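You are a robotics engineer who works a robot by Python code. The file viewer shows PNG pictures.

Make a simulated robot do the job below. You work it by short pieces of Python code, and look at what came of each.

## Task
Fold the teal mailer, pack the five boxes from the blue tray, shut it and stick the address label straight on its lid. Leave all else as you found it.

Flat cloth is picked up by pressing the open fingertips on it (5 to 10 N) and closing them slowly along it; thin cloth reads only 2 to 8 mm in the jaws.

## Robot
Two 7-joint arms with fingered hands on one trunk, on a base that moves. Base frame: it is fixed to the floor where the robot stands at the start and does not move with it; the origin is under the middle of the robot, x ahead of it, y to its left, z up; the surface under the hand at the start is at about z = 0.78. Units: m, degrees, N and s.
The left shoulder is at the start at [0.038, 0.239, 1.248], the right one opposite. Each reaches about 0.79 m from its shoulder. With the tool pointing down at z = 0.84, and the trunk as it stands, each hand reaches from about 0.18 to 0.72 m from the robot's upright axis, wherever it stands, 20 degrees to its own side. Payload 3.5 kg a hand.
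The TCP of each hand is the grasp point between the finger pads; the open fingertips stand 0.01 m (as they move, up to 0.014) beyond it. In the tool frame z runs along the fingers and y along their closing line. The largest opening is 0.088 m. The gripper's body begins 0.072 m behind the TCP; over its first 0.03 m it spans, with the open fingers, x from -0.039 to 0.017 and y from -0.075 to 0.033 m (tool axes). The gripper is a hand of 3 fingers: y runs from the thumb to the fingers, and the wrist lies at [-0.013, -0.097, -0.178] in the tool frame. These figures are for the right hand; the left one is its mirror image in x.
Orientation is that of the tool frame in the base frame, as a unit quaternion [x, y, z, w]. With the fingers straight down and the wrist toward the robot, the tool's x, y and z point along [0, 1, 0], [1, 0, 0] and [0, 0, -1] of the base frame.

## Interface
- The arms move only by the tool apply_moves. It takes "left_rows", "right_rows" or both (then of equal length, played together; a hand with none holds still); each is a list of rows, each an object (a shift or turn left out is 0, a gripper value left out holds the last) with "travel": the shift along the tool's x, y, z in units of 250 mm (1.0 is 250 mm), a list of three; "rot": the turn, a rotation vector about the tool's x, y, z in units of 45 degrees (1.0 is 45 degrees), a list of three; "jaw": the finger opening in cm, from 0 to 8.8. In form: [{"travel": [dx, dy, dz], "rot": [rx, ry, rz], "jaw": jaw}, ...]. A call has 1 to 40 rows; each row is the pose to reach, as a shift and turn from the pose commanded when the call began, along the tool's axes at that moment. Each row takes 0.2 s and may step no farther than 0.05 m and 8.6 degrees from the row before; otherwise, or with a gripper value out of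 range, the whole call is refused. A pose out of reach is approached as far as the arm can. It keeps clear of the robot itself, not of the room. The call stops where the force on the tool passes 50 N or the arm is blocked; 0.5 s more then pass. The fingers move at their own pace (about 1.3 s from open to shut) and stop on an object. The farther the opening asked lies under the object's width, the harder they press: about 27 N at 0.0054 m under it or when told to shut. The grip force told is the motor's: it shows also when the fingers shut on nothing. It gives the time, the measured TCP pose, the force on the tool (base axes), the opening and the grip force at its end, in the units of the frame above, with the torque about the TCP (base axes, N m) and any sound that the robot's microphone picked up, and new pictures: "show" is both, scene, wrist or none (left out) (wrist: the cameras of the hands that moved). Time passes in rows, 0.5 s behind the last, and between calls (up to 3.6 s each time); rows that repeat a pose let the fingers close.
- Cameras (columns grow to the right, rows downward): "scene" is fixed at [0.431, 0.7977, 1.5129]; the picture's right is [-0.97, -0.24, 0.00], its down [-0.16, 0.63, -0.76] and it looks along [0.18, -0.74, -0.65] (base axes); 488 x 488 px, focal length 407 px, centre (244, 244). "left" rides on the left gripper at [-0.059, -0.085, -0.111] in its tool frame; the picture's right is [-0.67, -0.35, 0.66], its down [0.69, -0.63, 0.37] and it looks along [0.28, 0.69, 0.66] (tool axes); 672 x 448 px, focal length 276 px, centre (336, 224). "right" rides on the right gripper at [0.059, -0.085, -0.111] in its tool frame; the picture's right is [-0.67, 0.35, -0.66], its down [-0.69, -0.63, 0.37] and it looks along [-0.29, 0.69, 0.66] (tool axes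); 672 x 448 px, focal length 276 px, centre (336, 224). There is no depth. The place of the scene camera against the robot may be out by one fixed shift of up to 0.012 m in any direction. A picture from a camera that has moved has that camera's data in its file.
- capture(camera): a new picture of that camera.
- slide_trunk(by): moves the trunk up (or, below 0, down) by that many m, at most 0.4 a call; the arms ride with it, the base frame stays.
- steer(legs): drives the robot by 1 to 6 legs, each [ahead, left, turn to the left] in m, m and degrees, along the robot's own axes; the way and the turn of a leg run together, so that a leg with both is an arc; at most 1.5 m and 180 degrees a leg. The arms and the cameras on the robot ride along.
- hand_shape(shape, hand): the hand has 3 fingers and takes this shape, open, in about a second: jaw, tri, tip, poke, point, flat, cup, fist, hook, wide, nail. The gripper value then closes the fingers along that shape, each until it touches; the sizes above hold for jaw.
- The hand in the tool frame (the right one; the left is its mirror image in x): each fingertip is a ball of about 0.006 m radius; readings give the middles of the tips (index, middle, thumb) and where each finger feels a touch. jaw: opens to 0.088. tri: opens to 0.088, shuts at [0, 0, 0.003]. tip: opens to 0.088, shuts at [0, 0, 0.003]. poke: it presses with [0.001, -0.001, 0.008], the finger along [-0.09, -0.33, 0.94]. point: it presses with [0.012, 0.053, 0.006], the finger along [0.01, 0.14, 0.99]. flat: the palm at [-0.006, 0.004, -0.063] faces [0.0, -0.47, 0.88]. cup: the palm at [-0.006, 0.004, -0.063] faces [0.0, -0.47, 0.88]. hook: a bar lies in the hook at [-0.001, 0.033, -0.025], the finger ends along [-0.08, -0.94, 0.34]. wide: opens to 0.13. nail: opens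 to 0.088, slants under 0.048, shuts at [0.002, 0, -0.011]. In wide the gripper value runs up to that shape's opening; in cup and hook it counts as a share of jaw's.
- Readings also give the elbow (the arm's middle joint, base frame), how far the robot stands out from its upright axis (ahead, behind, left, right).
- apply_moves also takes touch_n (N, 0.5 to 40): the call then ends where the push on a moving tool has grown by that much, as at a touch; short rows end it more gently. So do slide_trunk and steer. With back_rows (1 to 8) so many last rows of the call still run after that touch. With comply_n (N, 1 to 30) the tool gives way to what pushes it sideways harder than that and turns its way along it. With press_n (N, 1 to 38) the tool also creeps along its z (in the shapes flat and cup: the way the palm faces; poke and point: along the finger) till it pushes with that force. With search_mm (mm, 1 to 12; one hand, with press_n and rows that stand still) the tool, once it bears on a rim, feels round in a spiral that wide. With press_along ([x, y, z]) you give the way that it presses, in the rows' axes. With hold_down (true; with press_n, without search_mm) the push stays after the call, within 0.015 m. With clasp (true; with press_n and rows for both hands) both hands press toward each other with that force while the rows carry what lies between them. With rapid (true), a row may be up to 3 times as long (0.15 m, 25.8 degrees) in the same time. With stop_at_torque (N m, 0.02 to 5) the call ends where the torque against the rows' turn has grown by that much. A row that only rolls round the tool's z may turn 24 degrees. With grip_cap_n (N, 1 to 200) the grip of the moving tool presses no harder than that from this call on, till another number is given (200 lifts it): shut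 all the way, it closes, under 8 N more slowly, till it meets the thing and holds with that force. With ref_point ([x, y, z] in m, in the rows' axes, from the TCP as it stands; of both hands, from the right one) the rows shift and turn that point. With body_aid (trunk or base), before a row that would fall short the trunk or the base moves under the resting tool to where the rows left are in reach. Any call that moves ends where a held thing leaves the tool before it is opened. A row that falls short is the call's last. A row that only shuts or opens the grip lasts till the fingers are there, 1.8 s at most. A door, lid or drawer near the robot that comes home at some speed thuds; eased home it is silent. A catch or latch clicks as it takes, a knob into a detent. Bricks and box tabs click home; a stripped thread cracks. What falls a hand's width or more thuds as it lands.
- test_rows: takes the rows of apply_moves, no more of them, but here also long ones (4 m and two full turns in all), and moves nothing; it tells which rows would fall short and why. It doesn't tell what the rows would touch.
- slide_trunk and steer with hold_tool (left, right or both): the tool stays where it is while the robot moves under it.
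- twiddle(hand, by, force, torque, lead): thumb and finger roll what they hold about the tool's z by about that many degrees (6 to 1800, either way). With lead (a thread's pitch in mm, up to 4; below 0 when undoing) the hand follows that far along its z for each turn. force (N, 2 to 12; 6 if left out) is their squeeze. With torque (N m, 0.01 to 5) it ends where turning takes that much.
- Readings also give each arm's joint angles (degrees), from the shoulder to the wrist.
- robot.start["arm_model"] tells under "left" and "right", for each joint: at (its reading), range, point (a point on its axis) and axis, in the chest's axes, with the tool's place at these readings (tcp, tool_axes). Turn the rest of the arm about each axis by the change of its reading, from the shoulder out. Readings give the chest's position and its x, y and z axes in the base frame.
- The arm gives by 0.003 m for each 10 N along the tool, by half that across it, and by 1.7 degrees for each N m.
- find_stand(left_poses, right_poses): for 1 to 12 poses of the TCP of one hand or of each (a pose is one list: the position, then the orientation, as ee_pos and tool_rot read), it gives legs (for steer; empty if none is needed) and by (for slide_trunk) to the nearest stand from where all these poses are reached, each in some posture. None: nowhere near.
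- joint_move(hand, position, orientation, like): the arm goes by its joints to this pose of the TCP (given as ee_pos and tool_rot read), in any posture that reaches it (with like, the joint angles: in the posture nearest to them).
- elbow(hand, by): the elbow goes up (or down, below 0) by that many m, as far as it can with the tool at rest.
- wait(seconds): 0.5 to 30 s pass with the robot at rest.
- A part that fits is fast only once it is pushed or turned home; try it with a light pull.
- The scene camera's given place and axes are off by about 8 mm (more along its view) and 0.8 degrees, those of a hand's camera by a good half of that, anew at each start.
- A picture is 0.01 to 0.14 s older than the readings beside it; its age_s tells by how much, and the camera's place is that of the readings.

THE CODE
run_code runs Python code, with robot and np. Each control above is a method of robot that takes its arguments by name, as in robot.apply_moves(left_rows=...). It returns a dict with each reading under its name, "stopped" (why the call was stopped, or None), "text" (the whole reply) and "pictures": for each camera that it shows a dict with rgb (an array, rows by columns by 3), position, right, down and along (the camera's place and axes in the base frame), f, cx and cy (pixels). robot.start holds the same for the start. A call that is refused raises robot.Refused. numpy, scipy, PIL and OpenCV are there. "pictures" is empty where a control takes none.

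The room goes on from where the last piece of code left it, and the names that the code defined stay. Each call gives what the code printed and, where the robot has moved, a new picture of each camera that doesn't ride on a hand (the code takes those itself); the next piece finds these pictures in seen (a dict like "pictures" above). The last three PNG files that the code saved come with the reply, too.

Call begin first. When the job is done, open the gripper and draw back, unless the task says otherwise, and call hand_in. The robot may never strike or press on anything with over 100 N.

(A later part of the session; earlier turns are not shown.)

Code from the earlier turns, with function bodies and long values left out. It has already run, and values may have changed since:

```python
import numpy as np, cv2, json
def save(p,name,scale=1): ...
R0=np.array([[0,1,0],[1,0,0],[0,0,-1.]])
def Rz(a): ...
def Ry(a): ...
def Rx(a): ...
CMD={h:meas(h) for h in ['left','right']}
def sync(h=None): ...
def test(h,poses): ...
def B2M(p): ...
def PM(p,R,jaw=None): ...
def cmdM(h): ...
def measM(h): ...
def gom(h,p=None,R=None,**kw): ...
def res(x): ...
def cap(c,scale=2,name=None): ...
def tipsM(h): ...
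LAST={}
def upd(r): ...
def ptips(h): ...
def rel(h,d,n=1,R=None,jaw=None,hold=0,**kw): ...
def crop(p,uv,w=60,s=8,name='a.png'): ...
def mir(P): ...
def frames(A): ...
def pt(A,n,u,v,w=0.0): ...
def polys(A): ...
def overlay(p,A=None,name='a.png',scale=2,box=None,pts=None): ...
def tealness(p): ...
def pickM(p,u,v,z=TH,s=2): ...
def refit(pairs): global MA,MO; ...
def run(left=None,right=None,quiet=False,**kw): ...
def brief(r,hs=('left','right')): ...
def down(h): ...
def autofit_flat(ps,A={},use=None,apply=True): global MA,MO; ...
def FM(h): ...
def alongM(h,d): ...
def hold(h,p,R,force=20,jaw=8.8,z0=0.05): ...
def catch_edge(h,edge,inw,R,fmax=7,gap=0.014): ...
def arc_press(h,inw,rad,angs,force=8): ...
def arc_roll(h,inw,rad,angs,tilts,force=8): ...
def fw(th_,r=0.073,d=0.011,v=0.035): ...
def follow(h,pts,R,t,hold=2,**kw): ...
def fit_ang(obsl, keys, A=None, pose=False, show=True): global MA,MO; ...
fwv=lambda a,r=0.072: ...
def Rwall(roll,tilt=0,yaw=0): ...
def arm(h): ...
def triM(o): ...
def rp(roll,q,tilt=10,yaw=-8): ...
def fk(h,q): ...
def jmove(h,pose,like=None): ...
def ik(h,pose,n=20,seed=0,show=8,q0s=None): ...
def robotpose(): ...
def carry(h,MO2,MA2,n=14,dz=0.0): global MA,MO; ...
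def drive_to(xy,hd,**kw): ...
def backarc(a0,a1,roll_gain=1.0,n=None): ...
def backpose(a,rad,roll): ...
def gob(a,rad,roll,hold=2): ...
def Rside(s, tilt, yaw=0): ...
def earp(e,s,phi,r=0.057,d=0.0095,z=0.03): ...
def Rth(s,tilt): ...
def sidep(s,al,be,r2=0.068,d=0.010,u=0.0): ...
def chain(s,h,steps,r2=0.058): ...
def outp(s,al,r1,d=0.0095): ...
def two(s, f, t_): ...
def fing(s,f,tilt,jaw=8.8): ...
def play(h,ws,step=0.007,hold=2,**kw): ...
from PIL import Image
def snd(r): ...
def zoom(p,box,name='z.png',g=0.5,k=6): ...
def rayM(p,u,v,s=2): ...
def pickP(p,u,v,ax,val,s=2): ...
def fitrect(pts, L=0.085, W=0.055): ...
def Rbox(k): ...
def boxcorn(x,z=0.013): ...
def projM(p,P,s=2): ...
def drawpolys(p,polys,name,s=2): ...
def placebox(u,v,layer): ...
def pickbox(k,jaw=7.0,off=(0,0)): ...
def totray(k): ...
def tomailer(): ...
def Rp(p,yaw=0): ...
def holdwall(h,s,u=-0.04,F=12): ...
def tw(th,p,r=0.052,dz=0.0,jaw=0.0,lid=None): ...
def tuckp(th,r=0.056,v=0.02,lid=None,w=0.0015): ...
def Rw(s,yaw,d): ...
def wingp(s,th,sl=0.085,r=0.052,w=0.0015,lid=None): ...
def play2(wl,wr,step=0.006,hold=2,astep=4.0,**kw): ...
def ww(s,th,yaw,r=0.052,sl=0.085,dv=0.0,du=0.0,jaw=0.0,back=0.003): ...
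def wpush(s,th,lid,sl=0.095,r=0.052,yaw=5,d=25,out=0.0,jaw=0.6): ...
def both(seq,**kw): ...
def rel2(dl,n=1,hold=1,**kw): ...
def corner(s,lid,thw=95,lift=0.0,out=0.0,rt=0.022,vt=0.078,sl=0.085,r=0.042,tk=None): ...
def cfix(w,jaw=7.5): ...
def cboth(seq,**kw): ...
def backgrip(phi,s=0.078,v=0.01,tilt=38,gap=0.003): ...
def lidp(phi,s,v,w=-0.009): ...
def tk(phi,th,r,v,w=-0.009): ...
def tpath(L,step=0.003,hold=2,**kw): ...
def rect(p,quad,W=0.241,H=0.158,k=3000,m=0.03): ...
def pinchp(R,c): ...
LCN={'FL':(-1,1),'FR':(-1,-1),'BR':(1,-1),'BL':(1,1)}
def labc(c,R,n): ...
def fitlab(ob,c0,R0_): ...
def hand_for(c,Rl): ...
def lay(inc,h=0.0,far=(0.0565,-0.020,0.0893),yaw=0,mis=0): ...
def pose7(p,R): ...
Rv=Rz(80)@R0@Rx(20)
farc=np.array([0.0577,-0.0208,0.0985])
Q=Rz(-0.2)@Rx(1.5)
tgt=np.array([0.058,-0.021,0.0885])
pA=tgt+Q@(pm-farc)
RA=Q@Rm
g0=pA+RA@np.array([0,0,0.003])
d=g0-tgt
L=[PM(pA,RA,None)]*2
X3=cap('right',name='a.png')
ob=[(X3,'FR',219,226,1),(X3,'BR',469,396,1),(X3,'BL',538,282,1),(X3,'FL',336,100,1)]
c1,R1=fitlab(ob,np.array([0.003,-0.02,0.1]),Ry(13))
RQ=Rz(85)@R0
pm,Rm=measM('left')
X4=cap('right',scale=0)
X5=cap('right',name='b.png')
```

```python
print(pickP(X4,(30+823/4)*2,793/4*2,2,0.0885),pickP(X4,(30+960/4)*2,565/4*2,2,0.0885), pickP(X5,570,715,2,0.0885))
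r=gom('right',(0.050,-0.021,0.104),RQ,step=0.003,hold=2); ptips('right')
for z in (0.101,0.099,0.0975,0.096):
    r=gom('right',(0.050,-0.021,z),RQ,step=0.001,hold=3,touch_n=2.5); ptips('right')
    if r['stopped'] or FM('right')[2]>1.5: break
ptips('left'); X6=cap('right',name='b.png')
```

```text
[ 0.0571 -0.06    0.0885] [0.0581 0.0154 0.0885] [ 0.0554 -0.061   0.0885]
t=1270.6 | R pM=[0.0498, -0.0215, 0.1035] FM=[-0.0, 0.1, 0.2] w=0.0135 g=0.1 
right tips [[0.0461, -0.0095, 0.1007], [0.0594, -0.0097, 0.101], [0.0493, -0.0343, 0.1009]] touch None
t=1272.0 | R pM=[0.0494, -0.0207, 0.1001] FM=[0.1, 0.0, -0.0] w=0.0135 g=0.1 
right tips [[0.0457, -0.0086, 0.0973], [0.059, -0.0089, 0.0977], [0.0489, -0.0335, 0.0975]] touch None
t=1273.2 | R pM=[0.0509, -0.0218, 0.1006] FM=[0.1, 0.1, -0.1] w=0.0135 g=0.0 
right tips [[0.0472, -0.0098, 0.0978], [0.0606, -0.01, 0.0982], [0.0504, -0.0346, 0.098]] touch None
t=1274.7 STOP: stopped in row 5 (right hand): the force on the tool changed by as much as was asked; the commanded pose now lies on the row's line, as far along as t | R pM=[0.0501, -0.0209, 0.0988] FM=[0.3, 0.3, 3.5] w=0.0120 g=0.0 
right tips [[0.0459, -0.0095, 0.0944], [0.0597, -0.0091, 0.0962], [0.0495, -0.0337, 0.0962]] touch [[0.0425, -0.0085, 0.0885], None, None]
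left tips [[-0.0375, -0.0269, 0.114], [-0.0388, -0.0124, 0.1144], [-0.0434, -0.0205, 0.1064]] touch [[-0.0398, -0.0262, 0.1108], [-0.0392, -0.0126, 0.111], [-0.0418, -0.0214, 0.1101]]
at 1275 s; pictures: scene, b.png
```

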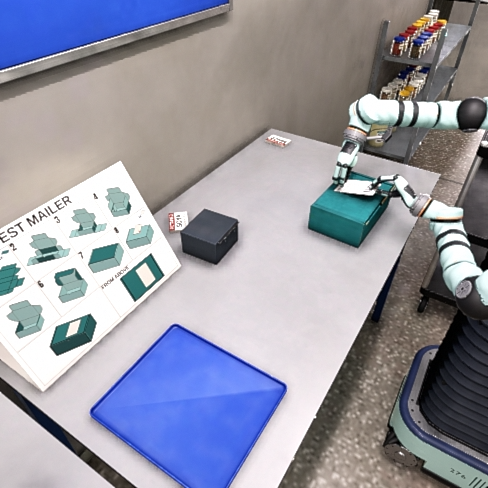

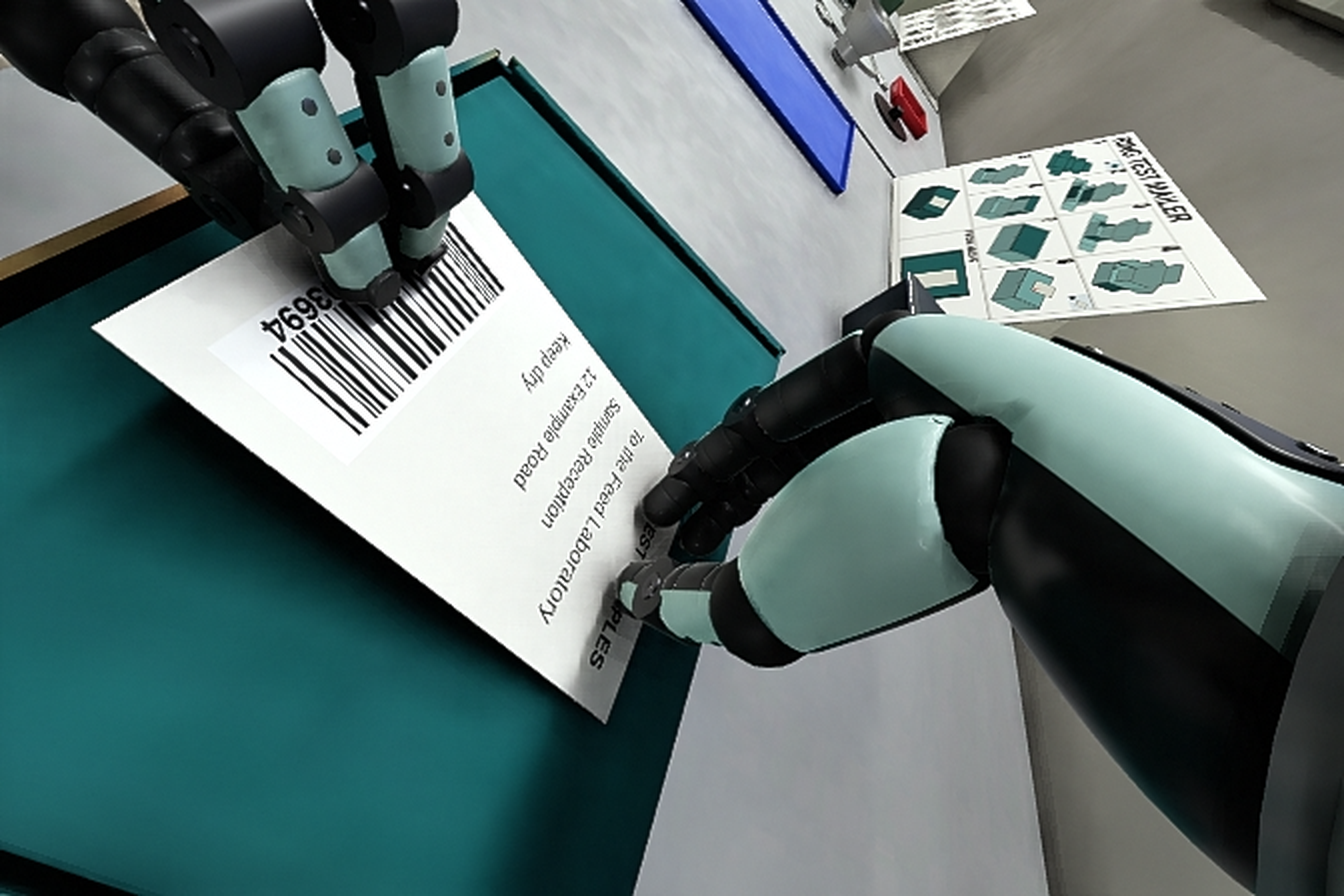

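```python
sync('right')
r=run(right=[(CMD['right'][0],CMD['right'][1],None)]*5,press_n=3,hold_down=True); ptips('right')
c=CMD['left']; pL,RL=cmdM('left')
r=gom('left',pL+[0,0,0.001],RL,jaw=0.7,hold=3); ptips('left'); print(FM('right'))
r=gom('left',pL+[-0.012,0,0.001],RL,step=0.002,hold=1,touch_n=3); ptips('left'); print(FM('right'))
X7=cap('right',name='a.png')
r=gom('left',pL+[-0.032,0,0.003],RL,step=0.003,hold=2,touch_n=3); ptips('left'); ptips('right'); print(FM('right'))
X8=cap('right',name='b.png')
```

```text
t=1275.8 | R pM=[0.0502, -0.0201, 0.0996] FM=[0.2, -0.1, 2.6] w=0.0132 g=0.1 right_still pressing with: 3
right tips [[0.0467, -0.0076, 0.0968], [0.0598, -0.0083, 0.097], [0.0497, -0.0329, 0.097]] touch [[0.0431, -0.0076, 0.0901], None, None]
t=1277.4 | L pM=[-0.0442, -0.0215, 0.1119] FM=[0.3, -0.1, -0.4] w=0.0070 g=0.0 right_still pressing with: 3
left tips [[-0.0382, -0.0268, 0.117], [-0.0382, -0.0134, 0.1188], [-0.0463, -0.0206, 0.1015]] touch [None, None, [-0.0452, -0.0211, 0.1079]]
[ 0.21453133 -0.10943632  2.9       ]
t=1279.3 | L pM=[-0.054, -0.0217, 0.1118] FM=[-1.0, 0.5, -1.5] w=0.0051 g=0.1 right_still pressing with: 3
left tips [[-0.048, -0.027, 0.1169], [-0.0479, -0.0136, 0.1187], [-0.0559, -0.0205, 0.102]] touch None
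[0.61561902 0.34786955 1.        ]
t=1280.1 STOP: stopped in row 2 (right hand): the held thing left the tool; the commanded pose is now the measured one | L pM=[-0.054, -0.0215, 0.112] FM=[-0.6, -1.0, -1.0] w=0.0051 g=0.0 right_still pressing with: 3
left tips [[-0.0481, -0.0268, 0.1171], [-0.048, -0.0134, 0.1189], [-0.0559, -0.0203, 0.1022]] touch [None, None, [-0.0531, -0.0215, 0.1079]]
right tips [[0.0464, -0.0097, 0.0962], [0.0599, -0.0095, 0.0945], [0.049, -0.0326, 0.0942]] touch [[0.0431, -0.0094, 0.0887], None, [0.0464, -0.0363, 0.0891]]
[ 0.38425891 -0.70876307  3.1       ]
at 1280 s; pictures: scene, a.png, b.png
```

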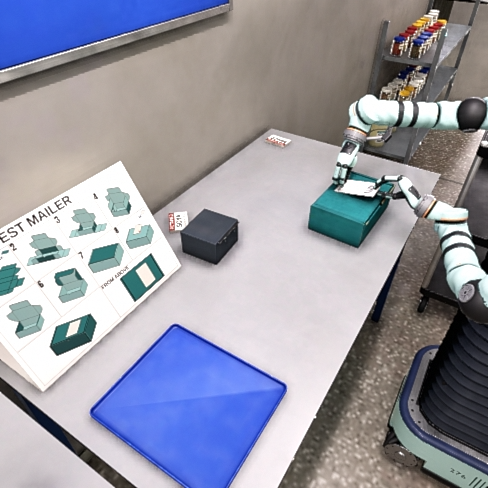

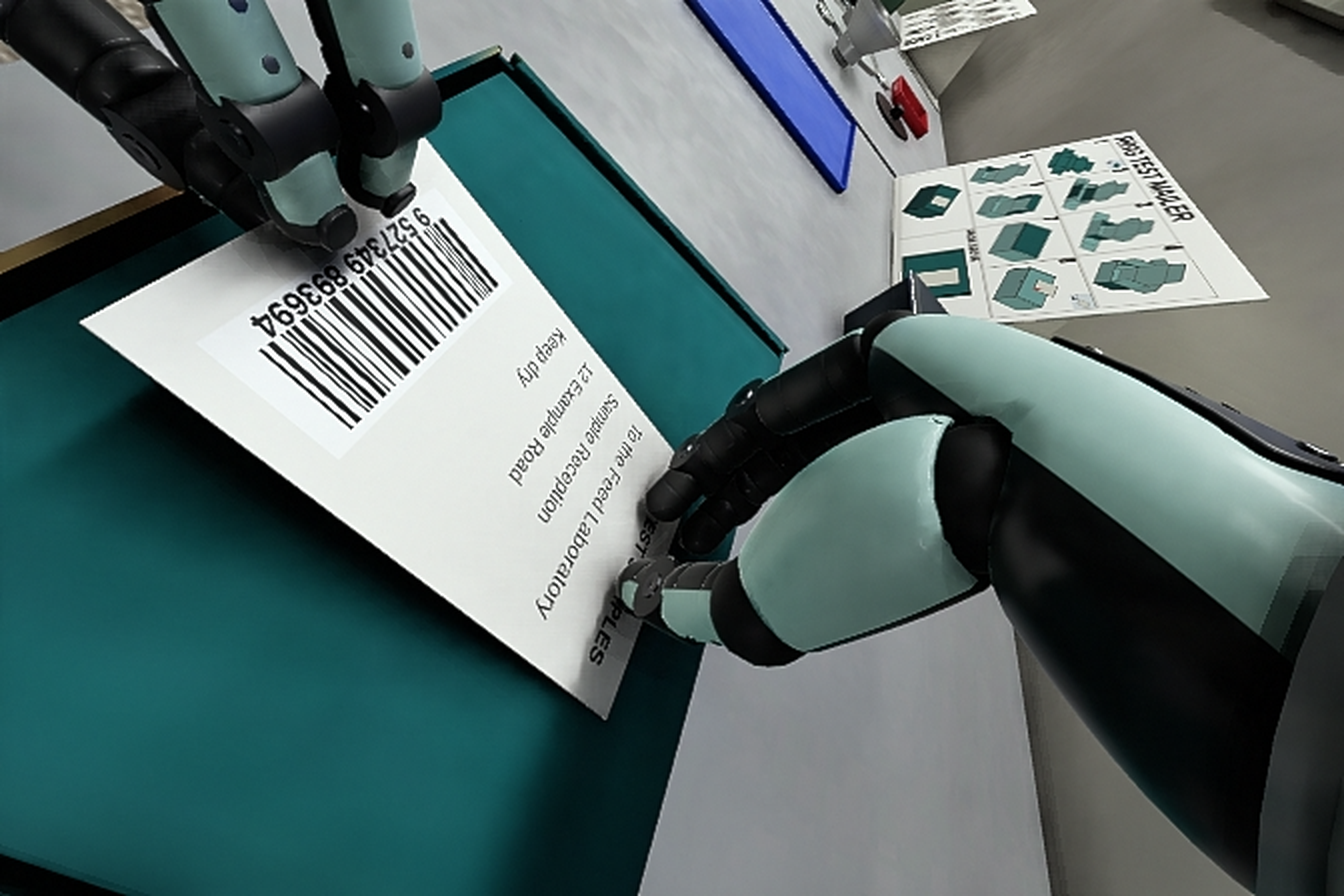

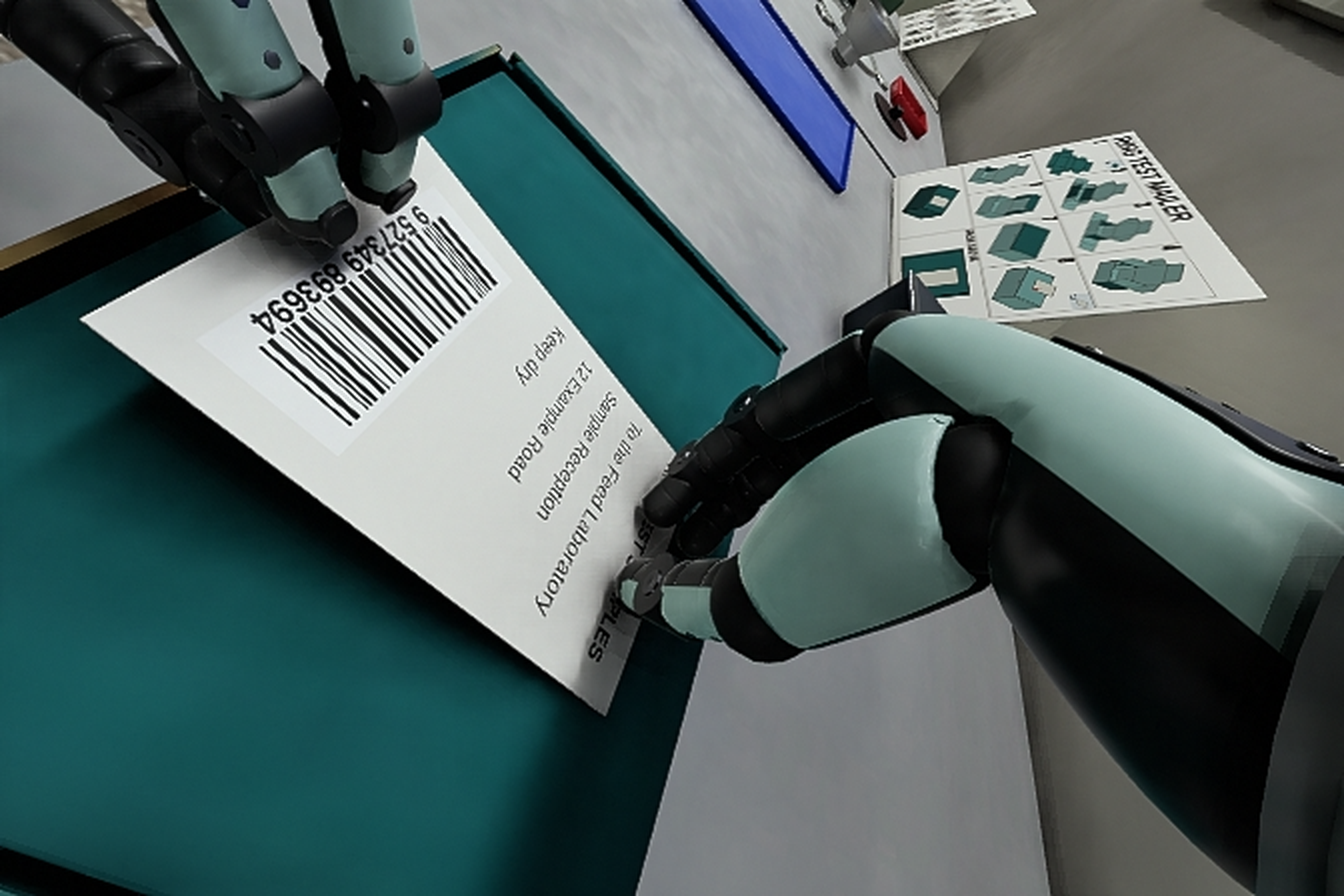

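```python
for i in range(3):
    r=gom('left',pL+[-0.034,0,0.003],RL,step=0.004,hold=1)
    if not r['stopped']: break
ptips('left'); ptips('right'); print(FM('right'))
X8=cap('right',name='b.png')
```

```text
t=1282.0 | L pM=[-0.0766, -0.0202, 0.1141] FM=[0.7, -0.2, 0.1] w=0.0059 g=0.2 right_still pressing with: 3
left tips [[-0.0698, -0.0256, 0.1197], [-0.0694, -0.0124, 0.1216], [-0.0784, -0.0194, 0.1034]] touch None
right tips [[0.0478, -0.0078, 0.0918], [0.0619, -0.0096, 0.0919], [0.0508, -0.0335, 0.092]] touch [None, [0.0582, -0.0116, 0.0862], [0.0468, -0.0368, 0.0851]]
[-0.70442175  0.15424007  3.3       ]
at 1282 s; pictures: scene, b.png
```

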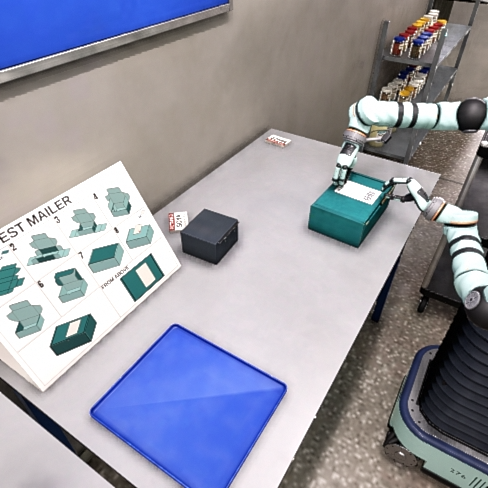

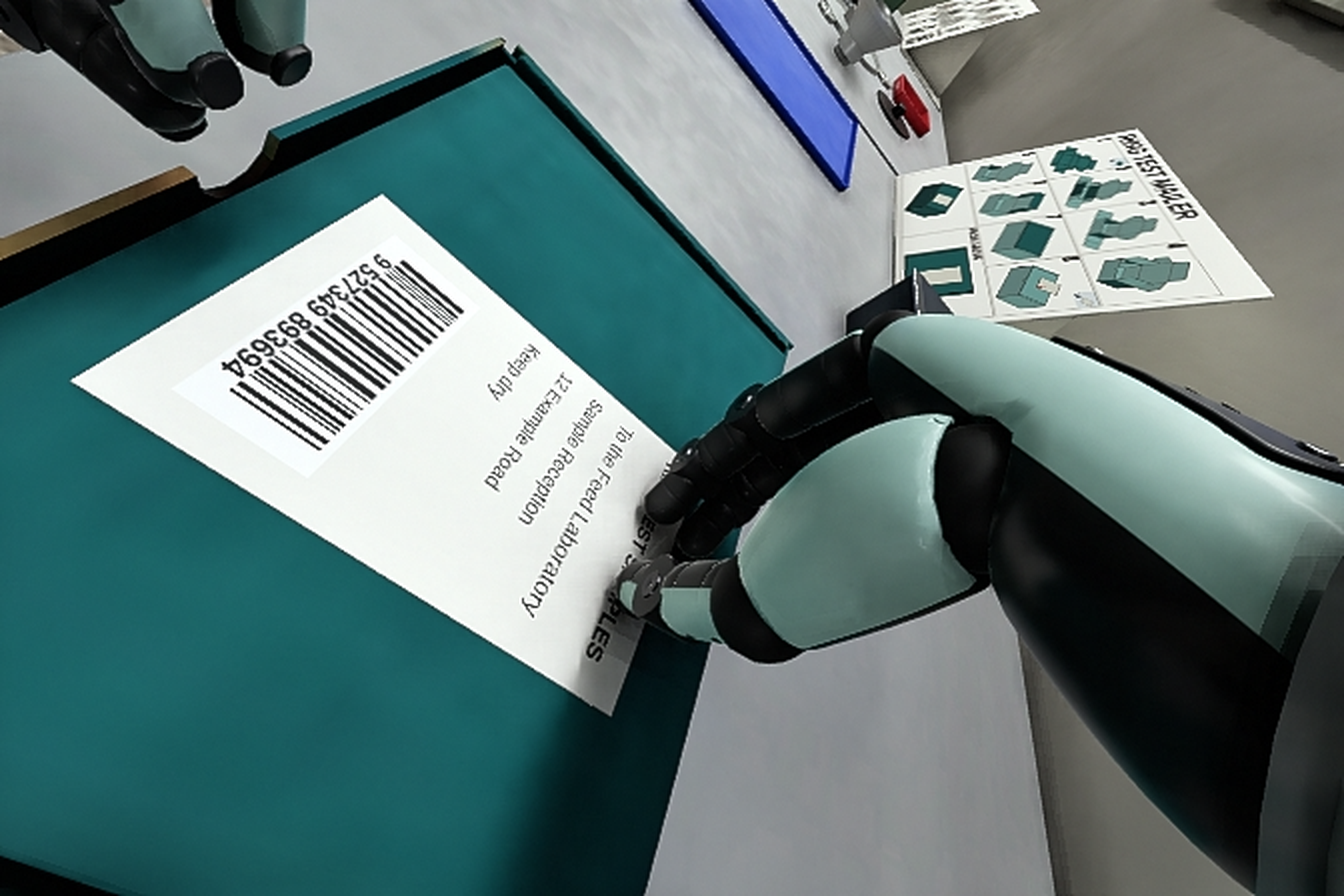

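```python
gom('left',pL+[-0.045,0.0,0.04],RL,step=0.01,quiet=True)
gom('left',(-0.06,0.27,0.2),Rp(55,0),jaw=4.0,quiet=True)
sync('right'); r=rel('right',(0,0,0.02),n=5,hold=1)
r=gom('right',(0.1,-0.12,0.245),Rv,hold=3); Y1=cap('right',name='a.png')
```

```text
t=1287.4 | R pM=[0.0497, -0.0207, 0.1133] FM=[-0.3, -0.4, 0.2] w=0.0116 g=0.1 
t=1290.1 | R pM=[0.1002, -0.1212, 0.2453] FM=[0.3, -0.2, 0.0] w=0.0116 g=0.1
at 1290 s; pictures: scene, a.png
```

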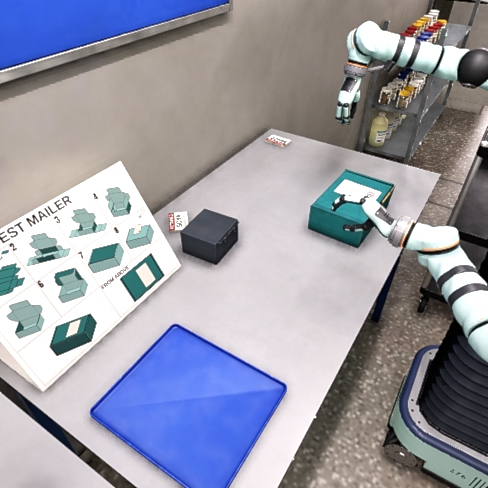

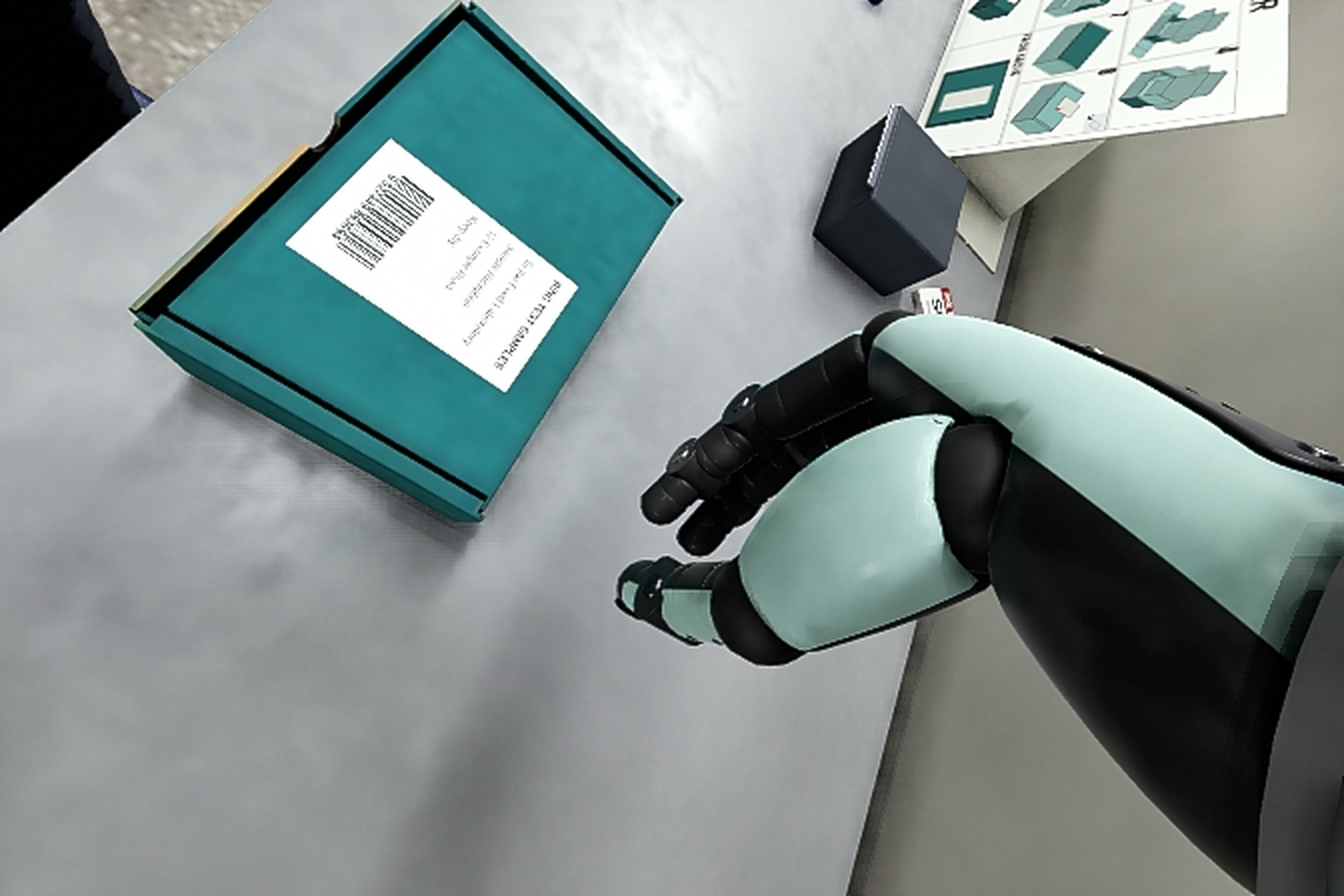

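```python
def lidcheck(p,lidq,labq,name='a.png'):
    dst=np.float32([[-0.074,-0.107],[0.074,-0.107],[0.074,0.107],[-0.074,0.107]])
    Hm=cv2.getPerspectiveTransform(np.float32(lidq),dst); q=cv2.perspectiveTransform(np.float32([labq]),Hm)[0]
    print(np.round(q,4).tolist(),'centre',np.round(q.mean(0),4))
    e=[q[1]-q[0],q[2]-q[3]]; f=[q[3]-q[0],q[2]-q[1]]
    print('yaw long',[round(float(np.degrees(np.arctan2(a[1],a[0]))),2) for a in e],'short',[round(float(np.degrees(np.arctan2(-a[0],a[1]))),2) for a in f])
    k=4000; d2=np.float32([[(0.13-v)*k,(0.1-u)*k] for u,v in dst]); H2=cv2.getPerspectiveTransform(np.float32(lidq)/2-0.5,d2)
    Image.fromarray(cv2.warpPerspective(p['rgb'],H2,(int(0.26*k),int(0.2*k)),flags=cv2.INTER_CUBIC)).save(name)
lidcheck(Y1,[(169,309),(487,497),(674,207),(463,20)],[(286,243),(505,393),(579,287),(390,139)])
```

```text
[[-0.06080000102519989, -0.0551999993622303], [0.053300000727176666, -0.05689999833703041], [0.05400000140070915, 0.01940000057220459], [-0.05999999865889549, 0.0203000009059906]] centre [-0.0034 -0.0181]
yaw long [-0.81, -0.42] short [-0.66, -0.51]
at 1290 s; pictures: a.png
```

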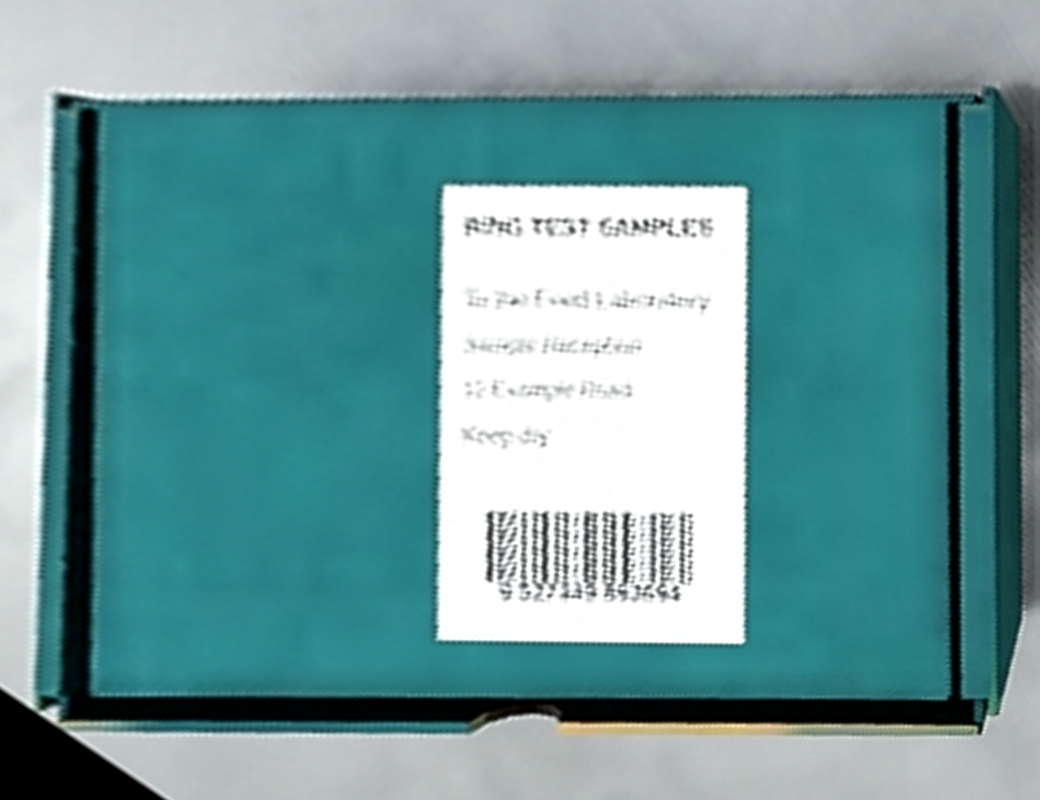

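```python
def lidz(u): return 0.0845+0.04*u
def press(u,v,F=9,dmax=0.008):
    z0=lidz(u)+0.009
    gom('right',(u,v,z0+0.012),RQ,step=0.015,quiet=True)
    gom('right',(u,v,z0+0.004),RQ,step=0.004,quiet=True,hold=1)
    r=gom('right',(u,v,z0-dmax),RQ,step=0.0012,touch_n=F,quiet=True,hold=1)
    r=run(right=[(CMD['right'][0],CMD['right'][1],None)]*4,quiet=True)
    print((u,v),'z',np.round(measM('right')[0],4),'F',np.round(FM('right'),1)); ptips('right')
    sync('right'); rel('right',(0,0,0.012),n=3,quiet=True)
gom('right',(0.03,-0.05,0.16),RQ,jaw=1.2,quiet=True)
press(0.0,-0.02)
pr=cap('right',name='a.png')
```

```text
t=1296.9 STOP: stopped in row 9 (right hand): the force on the tool changed by as much as was asked; the commanded pose now lies on the row's line, as far along as t | R pM=[0.0006, -0.021, 0.0941] FM=[1.2, 0.5, 2.4] w=0.0118 g=0.0 
(0.0, -0.02) z [ 0.0003 -0.0211  0.094 ] F [0.5 0.2 2.5]
right tips [[-0.0037, -0.0082, 0.0905], [0.0107, -0.01, 0.0907], [-0.0004, -0.0343, 0.0923]] touch [[-0.0047, -0.008, 0.0841], [0.0144, -0.0126, 0.0834], [-0.0038, -0.0354, 0.0843]]
at 1299 s; pictures: scene, a.png
```

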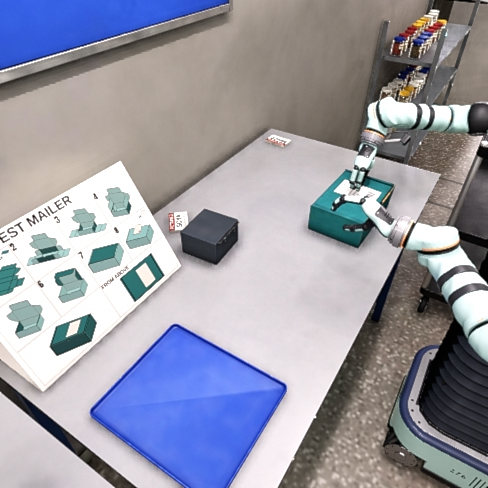

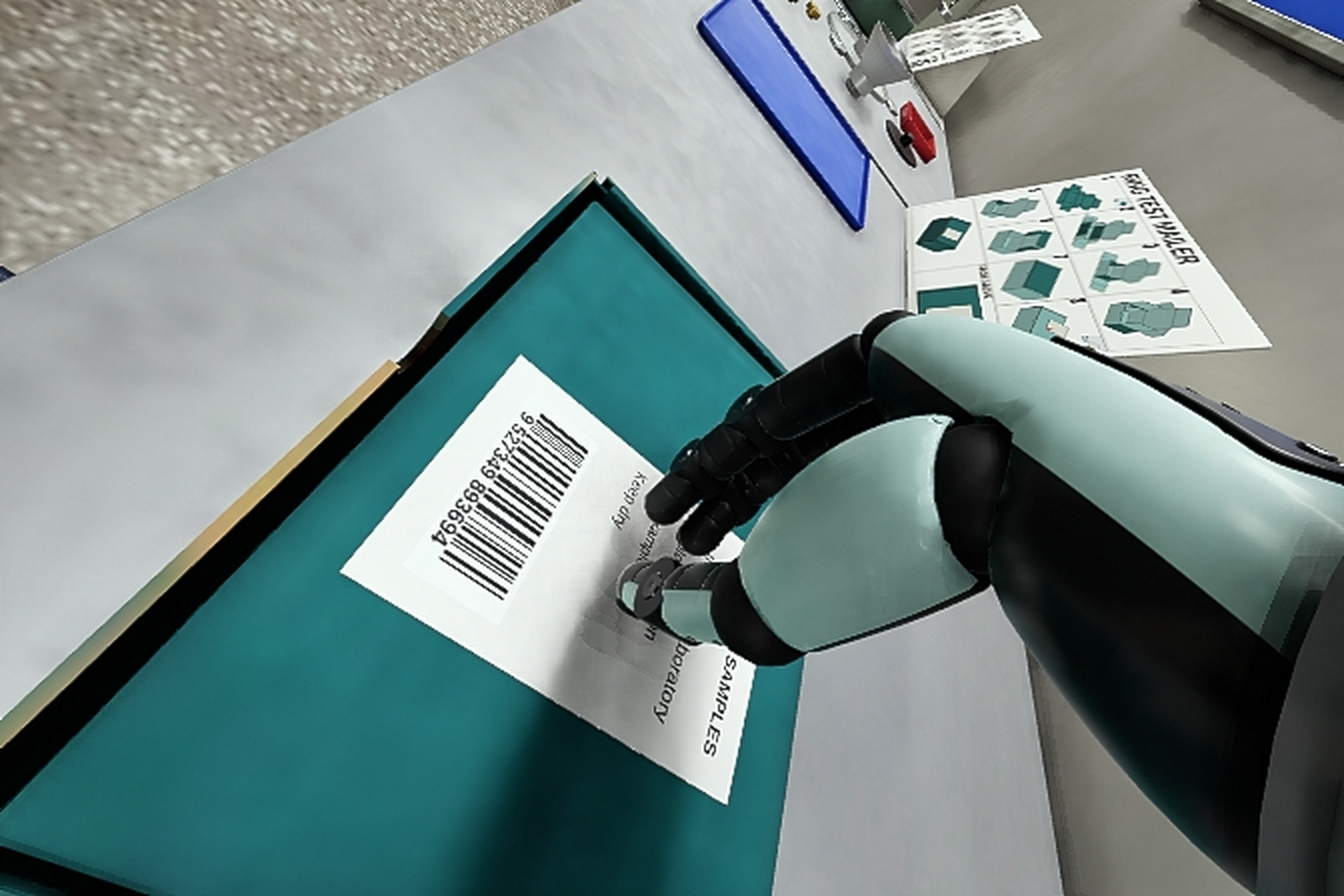

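```python
def press(u,v,F=10,n=9):
    z0=0.0935+0.05*u
    gom('right',(u,v,z0+0.011),RQ,step=0.015,quiet=True,hold=1)
    gom('right',(u,v,z0+0.002),RQ,step=0.003,quiet=True,hold=1)
    r=run(right=[(CMD['right'][0],CMD['right'][1],None)]*n,press_n=F,quiet=True)
    print((u,v),np.round(measM('right')[0],4),'F',np.round(FM('right'),1),[t is not None for t in (LAST.get('right_touch') or [])])
    sync('right'); rel('right',(0,0,0.012),n=3,quiet=True)
press(0.0,-0.02)
for u in (0.040,0.015,-0.015,-0.045):
    for v in (-0.039,0.0):
        press(u,v)
pr=cap('right',name='a.png')
```

```text
(0.0, -0.02) [-0.0008 -0.0204  0.0927] F [ 0.5 -0.5  9.8] [False, True, True]
(0.04, -0.039) [ 0.0421 -0.0371  0.0938] F [ 0.3 -0.5  9.1] [False, True, True]
(0.04, 0.0) [0.039  0.0003 0.0943] F [-0.2 -1.4  9.3] [True, False, True]
(0.015, -0.039) [ 0.014  -0.0386  0.0943] F [-0.2 -1.2  9.4] [False, True, True]
(0.015, 0.0) [ 0.0153 -0.0001  0.0939] F [0.5 0.2 9. ] [False, True, True]
(-0.015, -0.039) [-0.0149 -0.0384  0.0935] F [-0.5 -0.6  9.3] [True, True, True]
(-0.015, 0.0) [-0.0158 -0.0004  0.0917] F [ 0.3 -0.6  9.1] [False, True, True]
(-0.045, -0.039) [-0.0441 -0.0395  0.0927] F [ 0.1 -1.2  9.2] [False, True, True]
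(-0.045, 0.0) [-0.0451  0.0007  0.0909] F [ 0.2 -0.5  9.5] [False, True, False]
at 1347 s; pictures: scene, a.png
```

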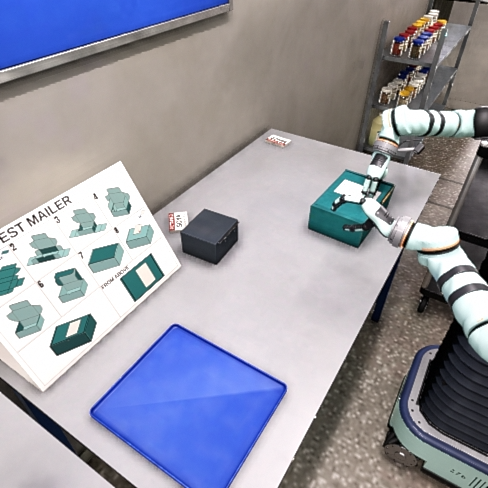

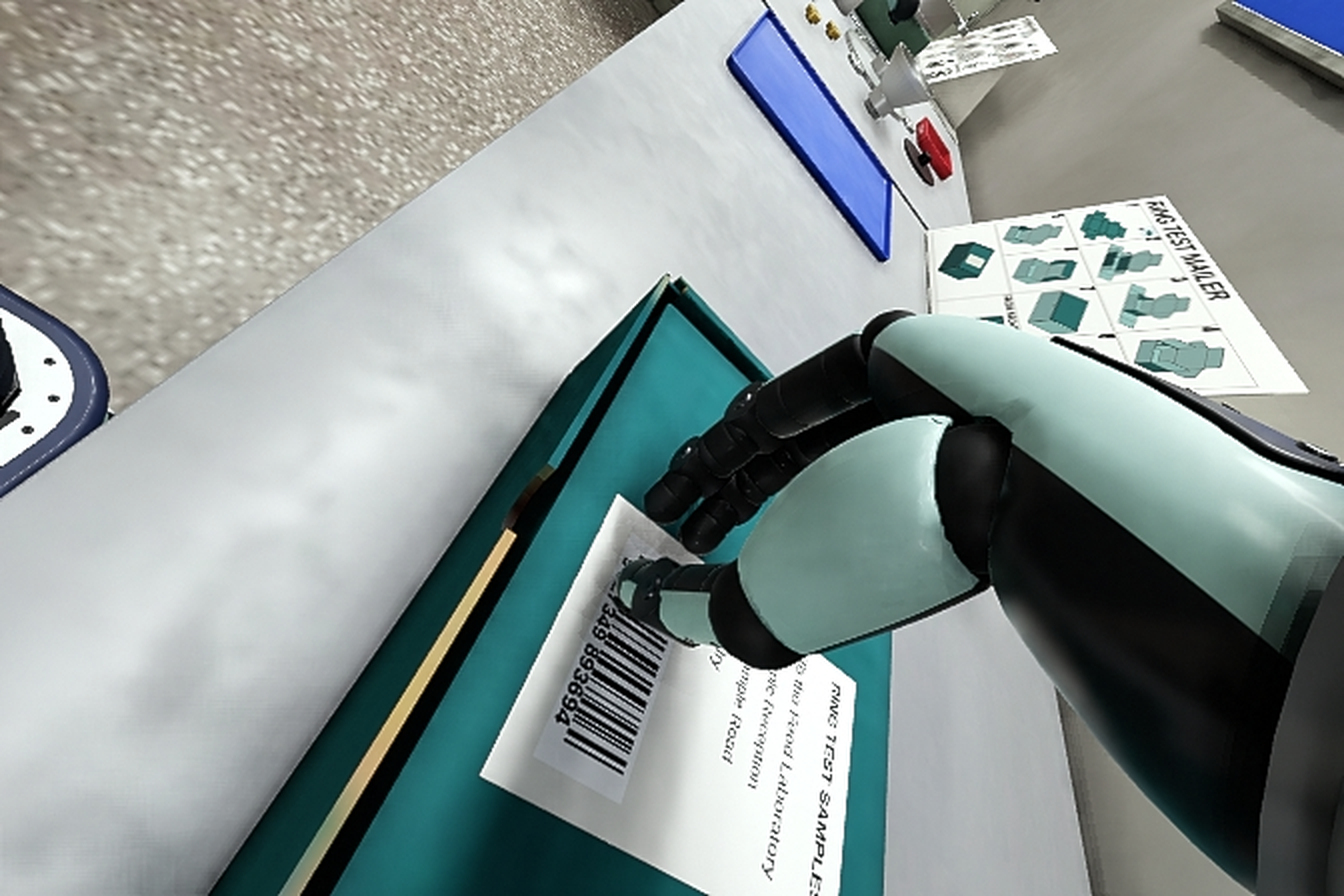

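```python
pv=(0.04,-0.05,0.16)
gom('right',pv,RQ,hold=3,quiet=True); Z0=cap('right',name='a.png')
u,v=0.0,-0.017
gom('right',(u,v,0.105),RQ,step=0.015,quiet=True,hold=1); gom('right',(u,v,0.0955),RQ,step=0.003,quiet=True,hold=1)
r=run(right=[(CMD['right'][0],CMD['right'][1],None)]*6,press_n=4); sync('right')
r=rel('right',(0.002,-0.005,0),n=6,hold=2,press_n=4); ptips('right')
sync('right'); rel('right',(0,0,0.012),n=3,quiet=True)
gom('right',pv,RQ,hold=3,quiet=True); Z1=cap('right',name='b.png')
```

```text
t=1352.3 | R pM=[-0.0001, -0.017, 0.0944] FM=[0.1, 0.1, 3.1] w=0.0111 g=0.0 
t=1354.3 | R pM=[-0.0, -0.0219, 0.0932] FM=[0.0, 1.2, 3.4] w=0.0128 g=0.0 
right tips [[-0.0044, -0.0092, 0.0903], [0.0101, -0.01, 0.0902], [-0.0007, -0.0335, 0.0912]] touch [None, [0.0129, -0.0128, 0.0834], [-0.0044, -0.0363, 0.0823]]
at 1357 s; pictures: scene, a.png, b.png
```

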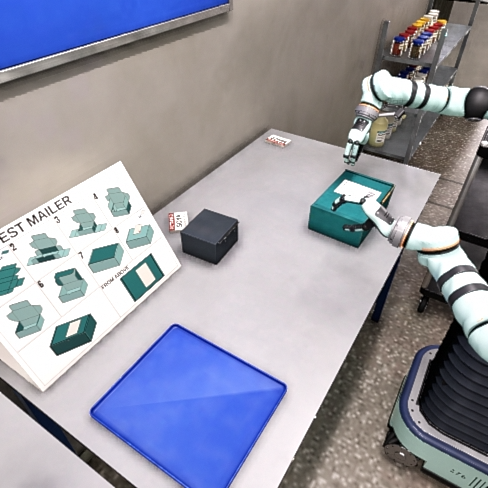

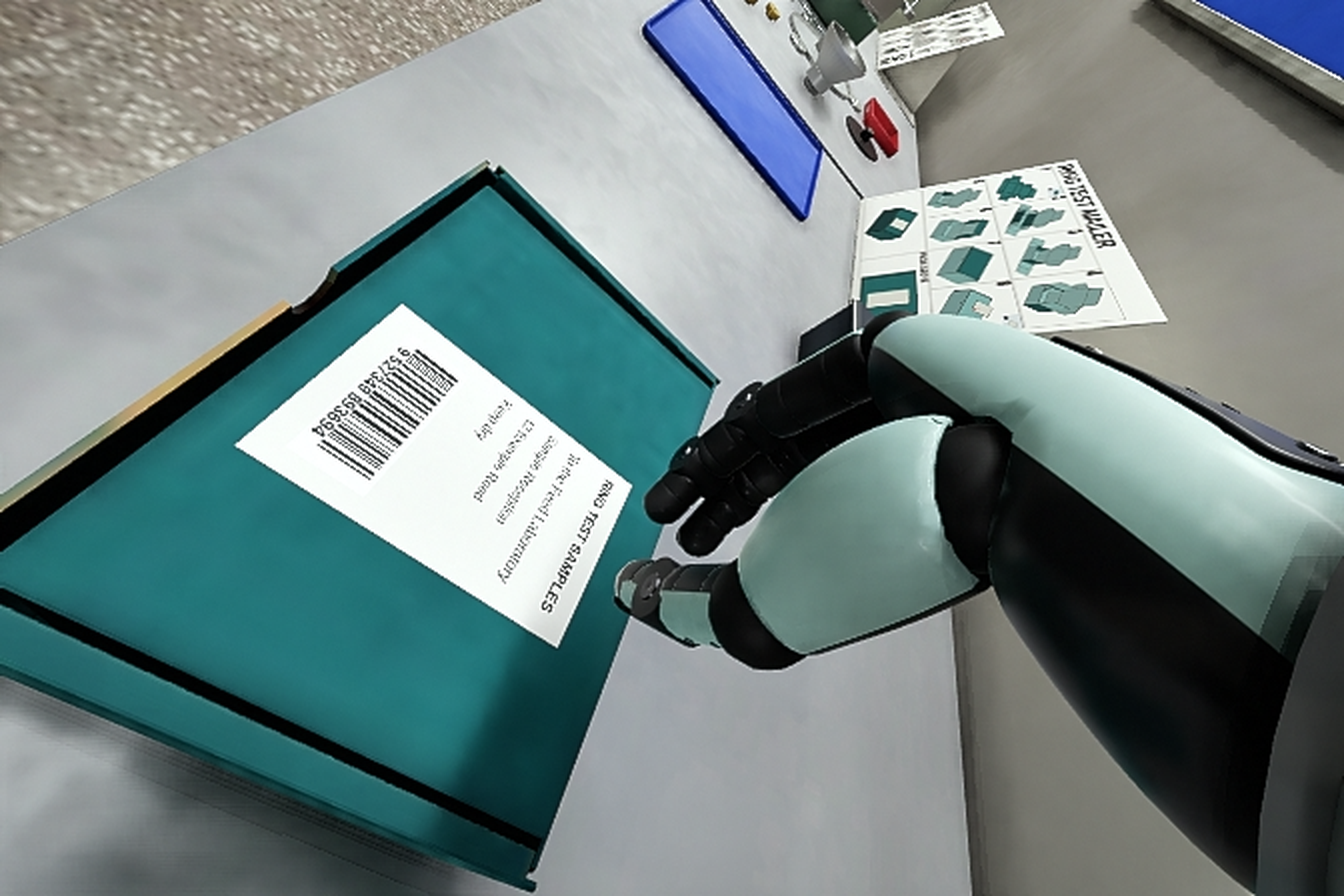

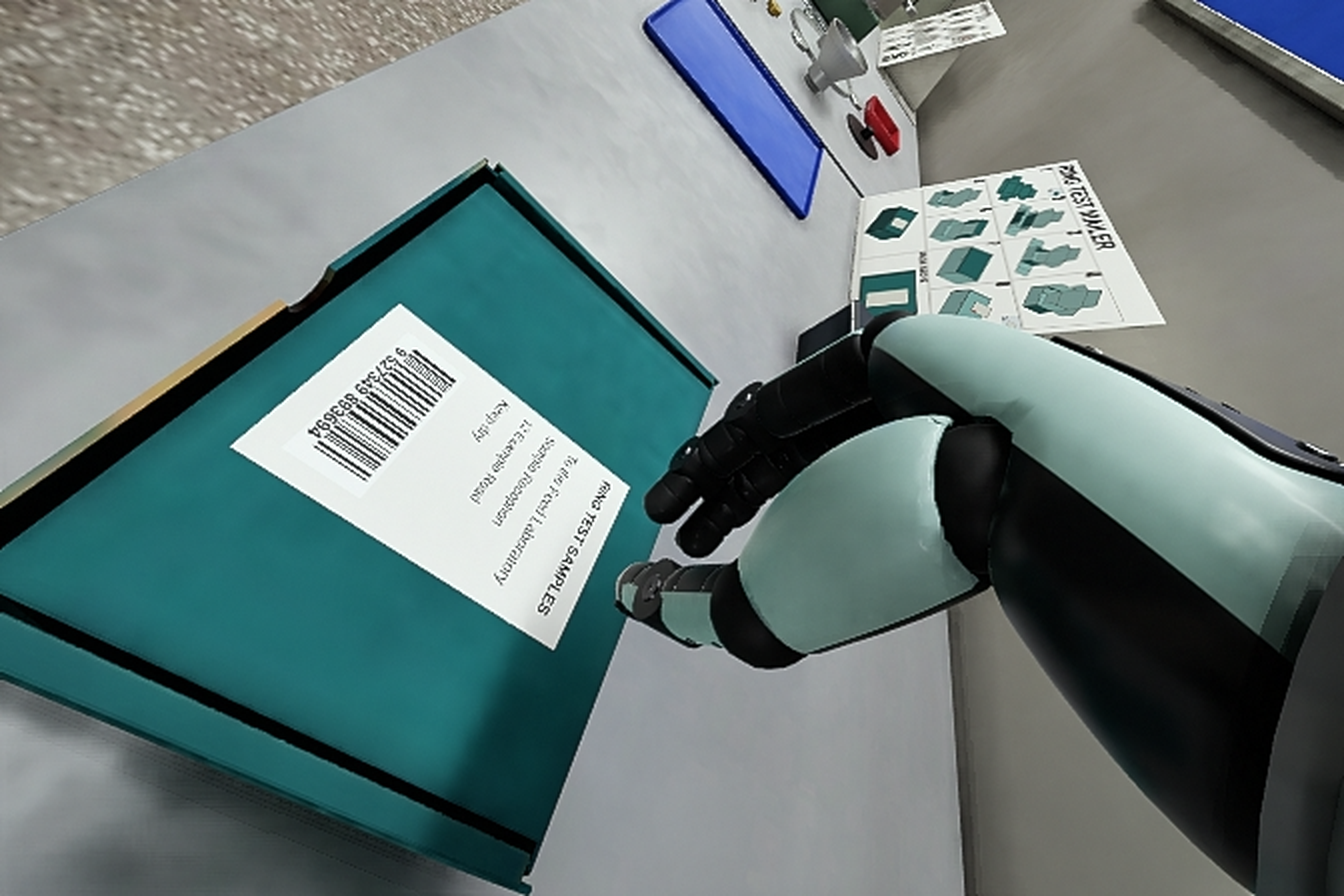

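```python
r=gom('right',(0.1,-0.12,0.245),Rv,jaw=8.8,hold=3,quiet=True); F1=cap('right',name='a.png')
gom('right',(-0.06,-0.27,0.26),Rz(55)@R0@Rx(-15),jaw=8.8,quiet=True)
gom('left',(-0.08,0.3,0.25),Rp(40,-25),jaw=8.8,hold=3,quiet=True)
r=upd(robot.wait(seconds=15)); brief(r); snd(r)
F2=cap('right',name='b.png'); F3=cap('scene',scale=0)
s0=robot.start['pictures']['scene']['rgb'] if robot.start.get('pictures') and 'scene' in robot.start['pictures'] else None
if s0 is not None: Image.fromarray(np.hstack([s0,F3['rgb']])).resize((1952,976),Image.LANCZOS).save('c.png')
else: save(F3,'c.png',2)
```

```text
t=1377.7 | L pM=[-0.0807, 0.3017, 0.2497] FM=[0.1, -0.0, -0.0] w=0.0813 g=0.0 | R pM=[-0.0619, -0.2719, 0.2596] FM=[-0.0, -0.1, -0.0] w=0.0835 g=0.0
at 1379 s; pictures: scene, a.png, b.png, c.png
```

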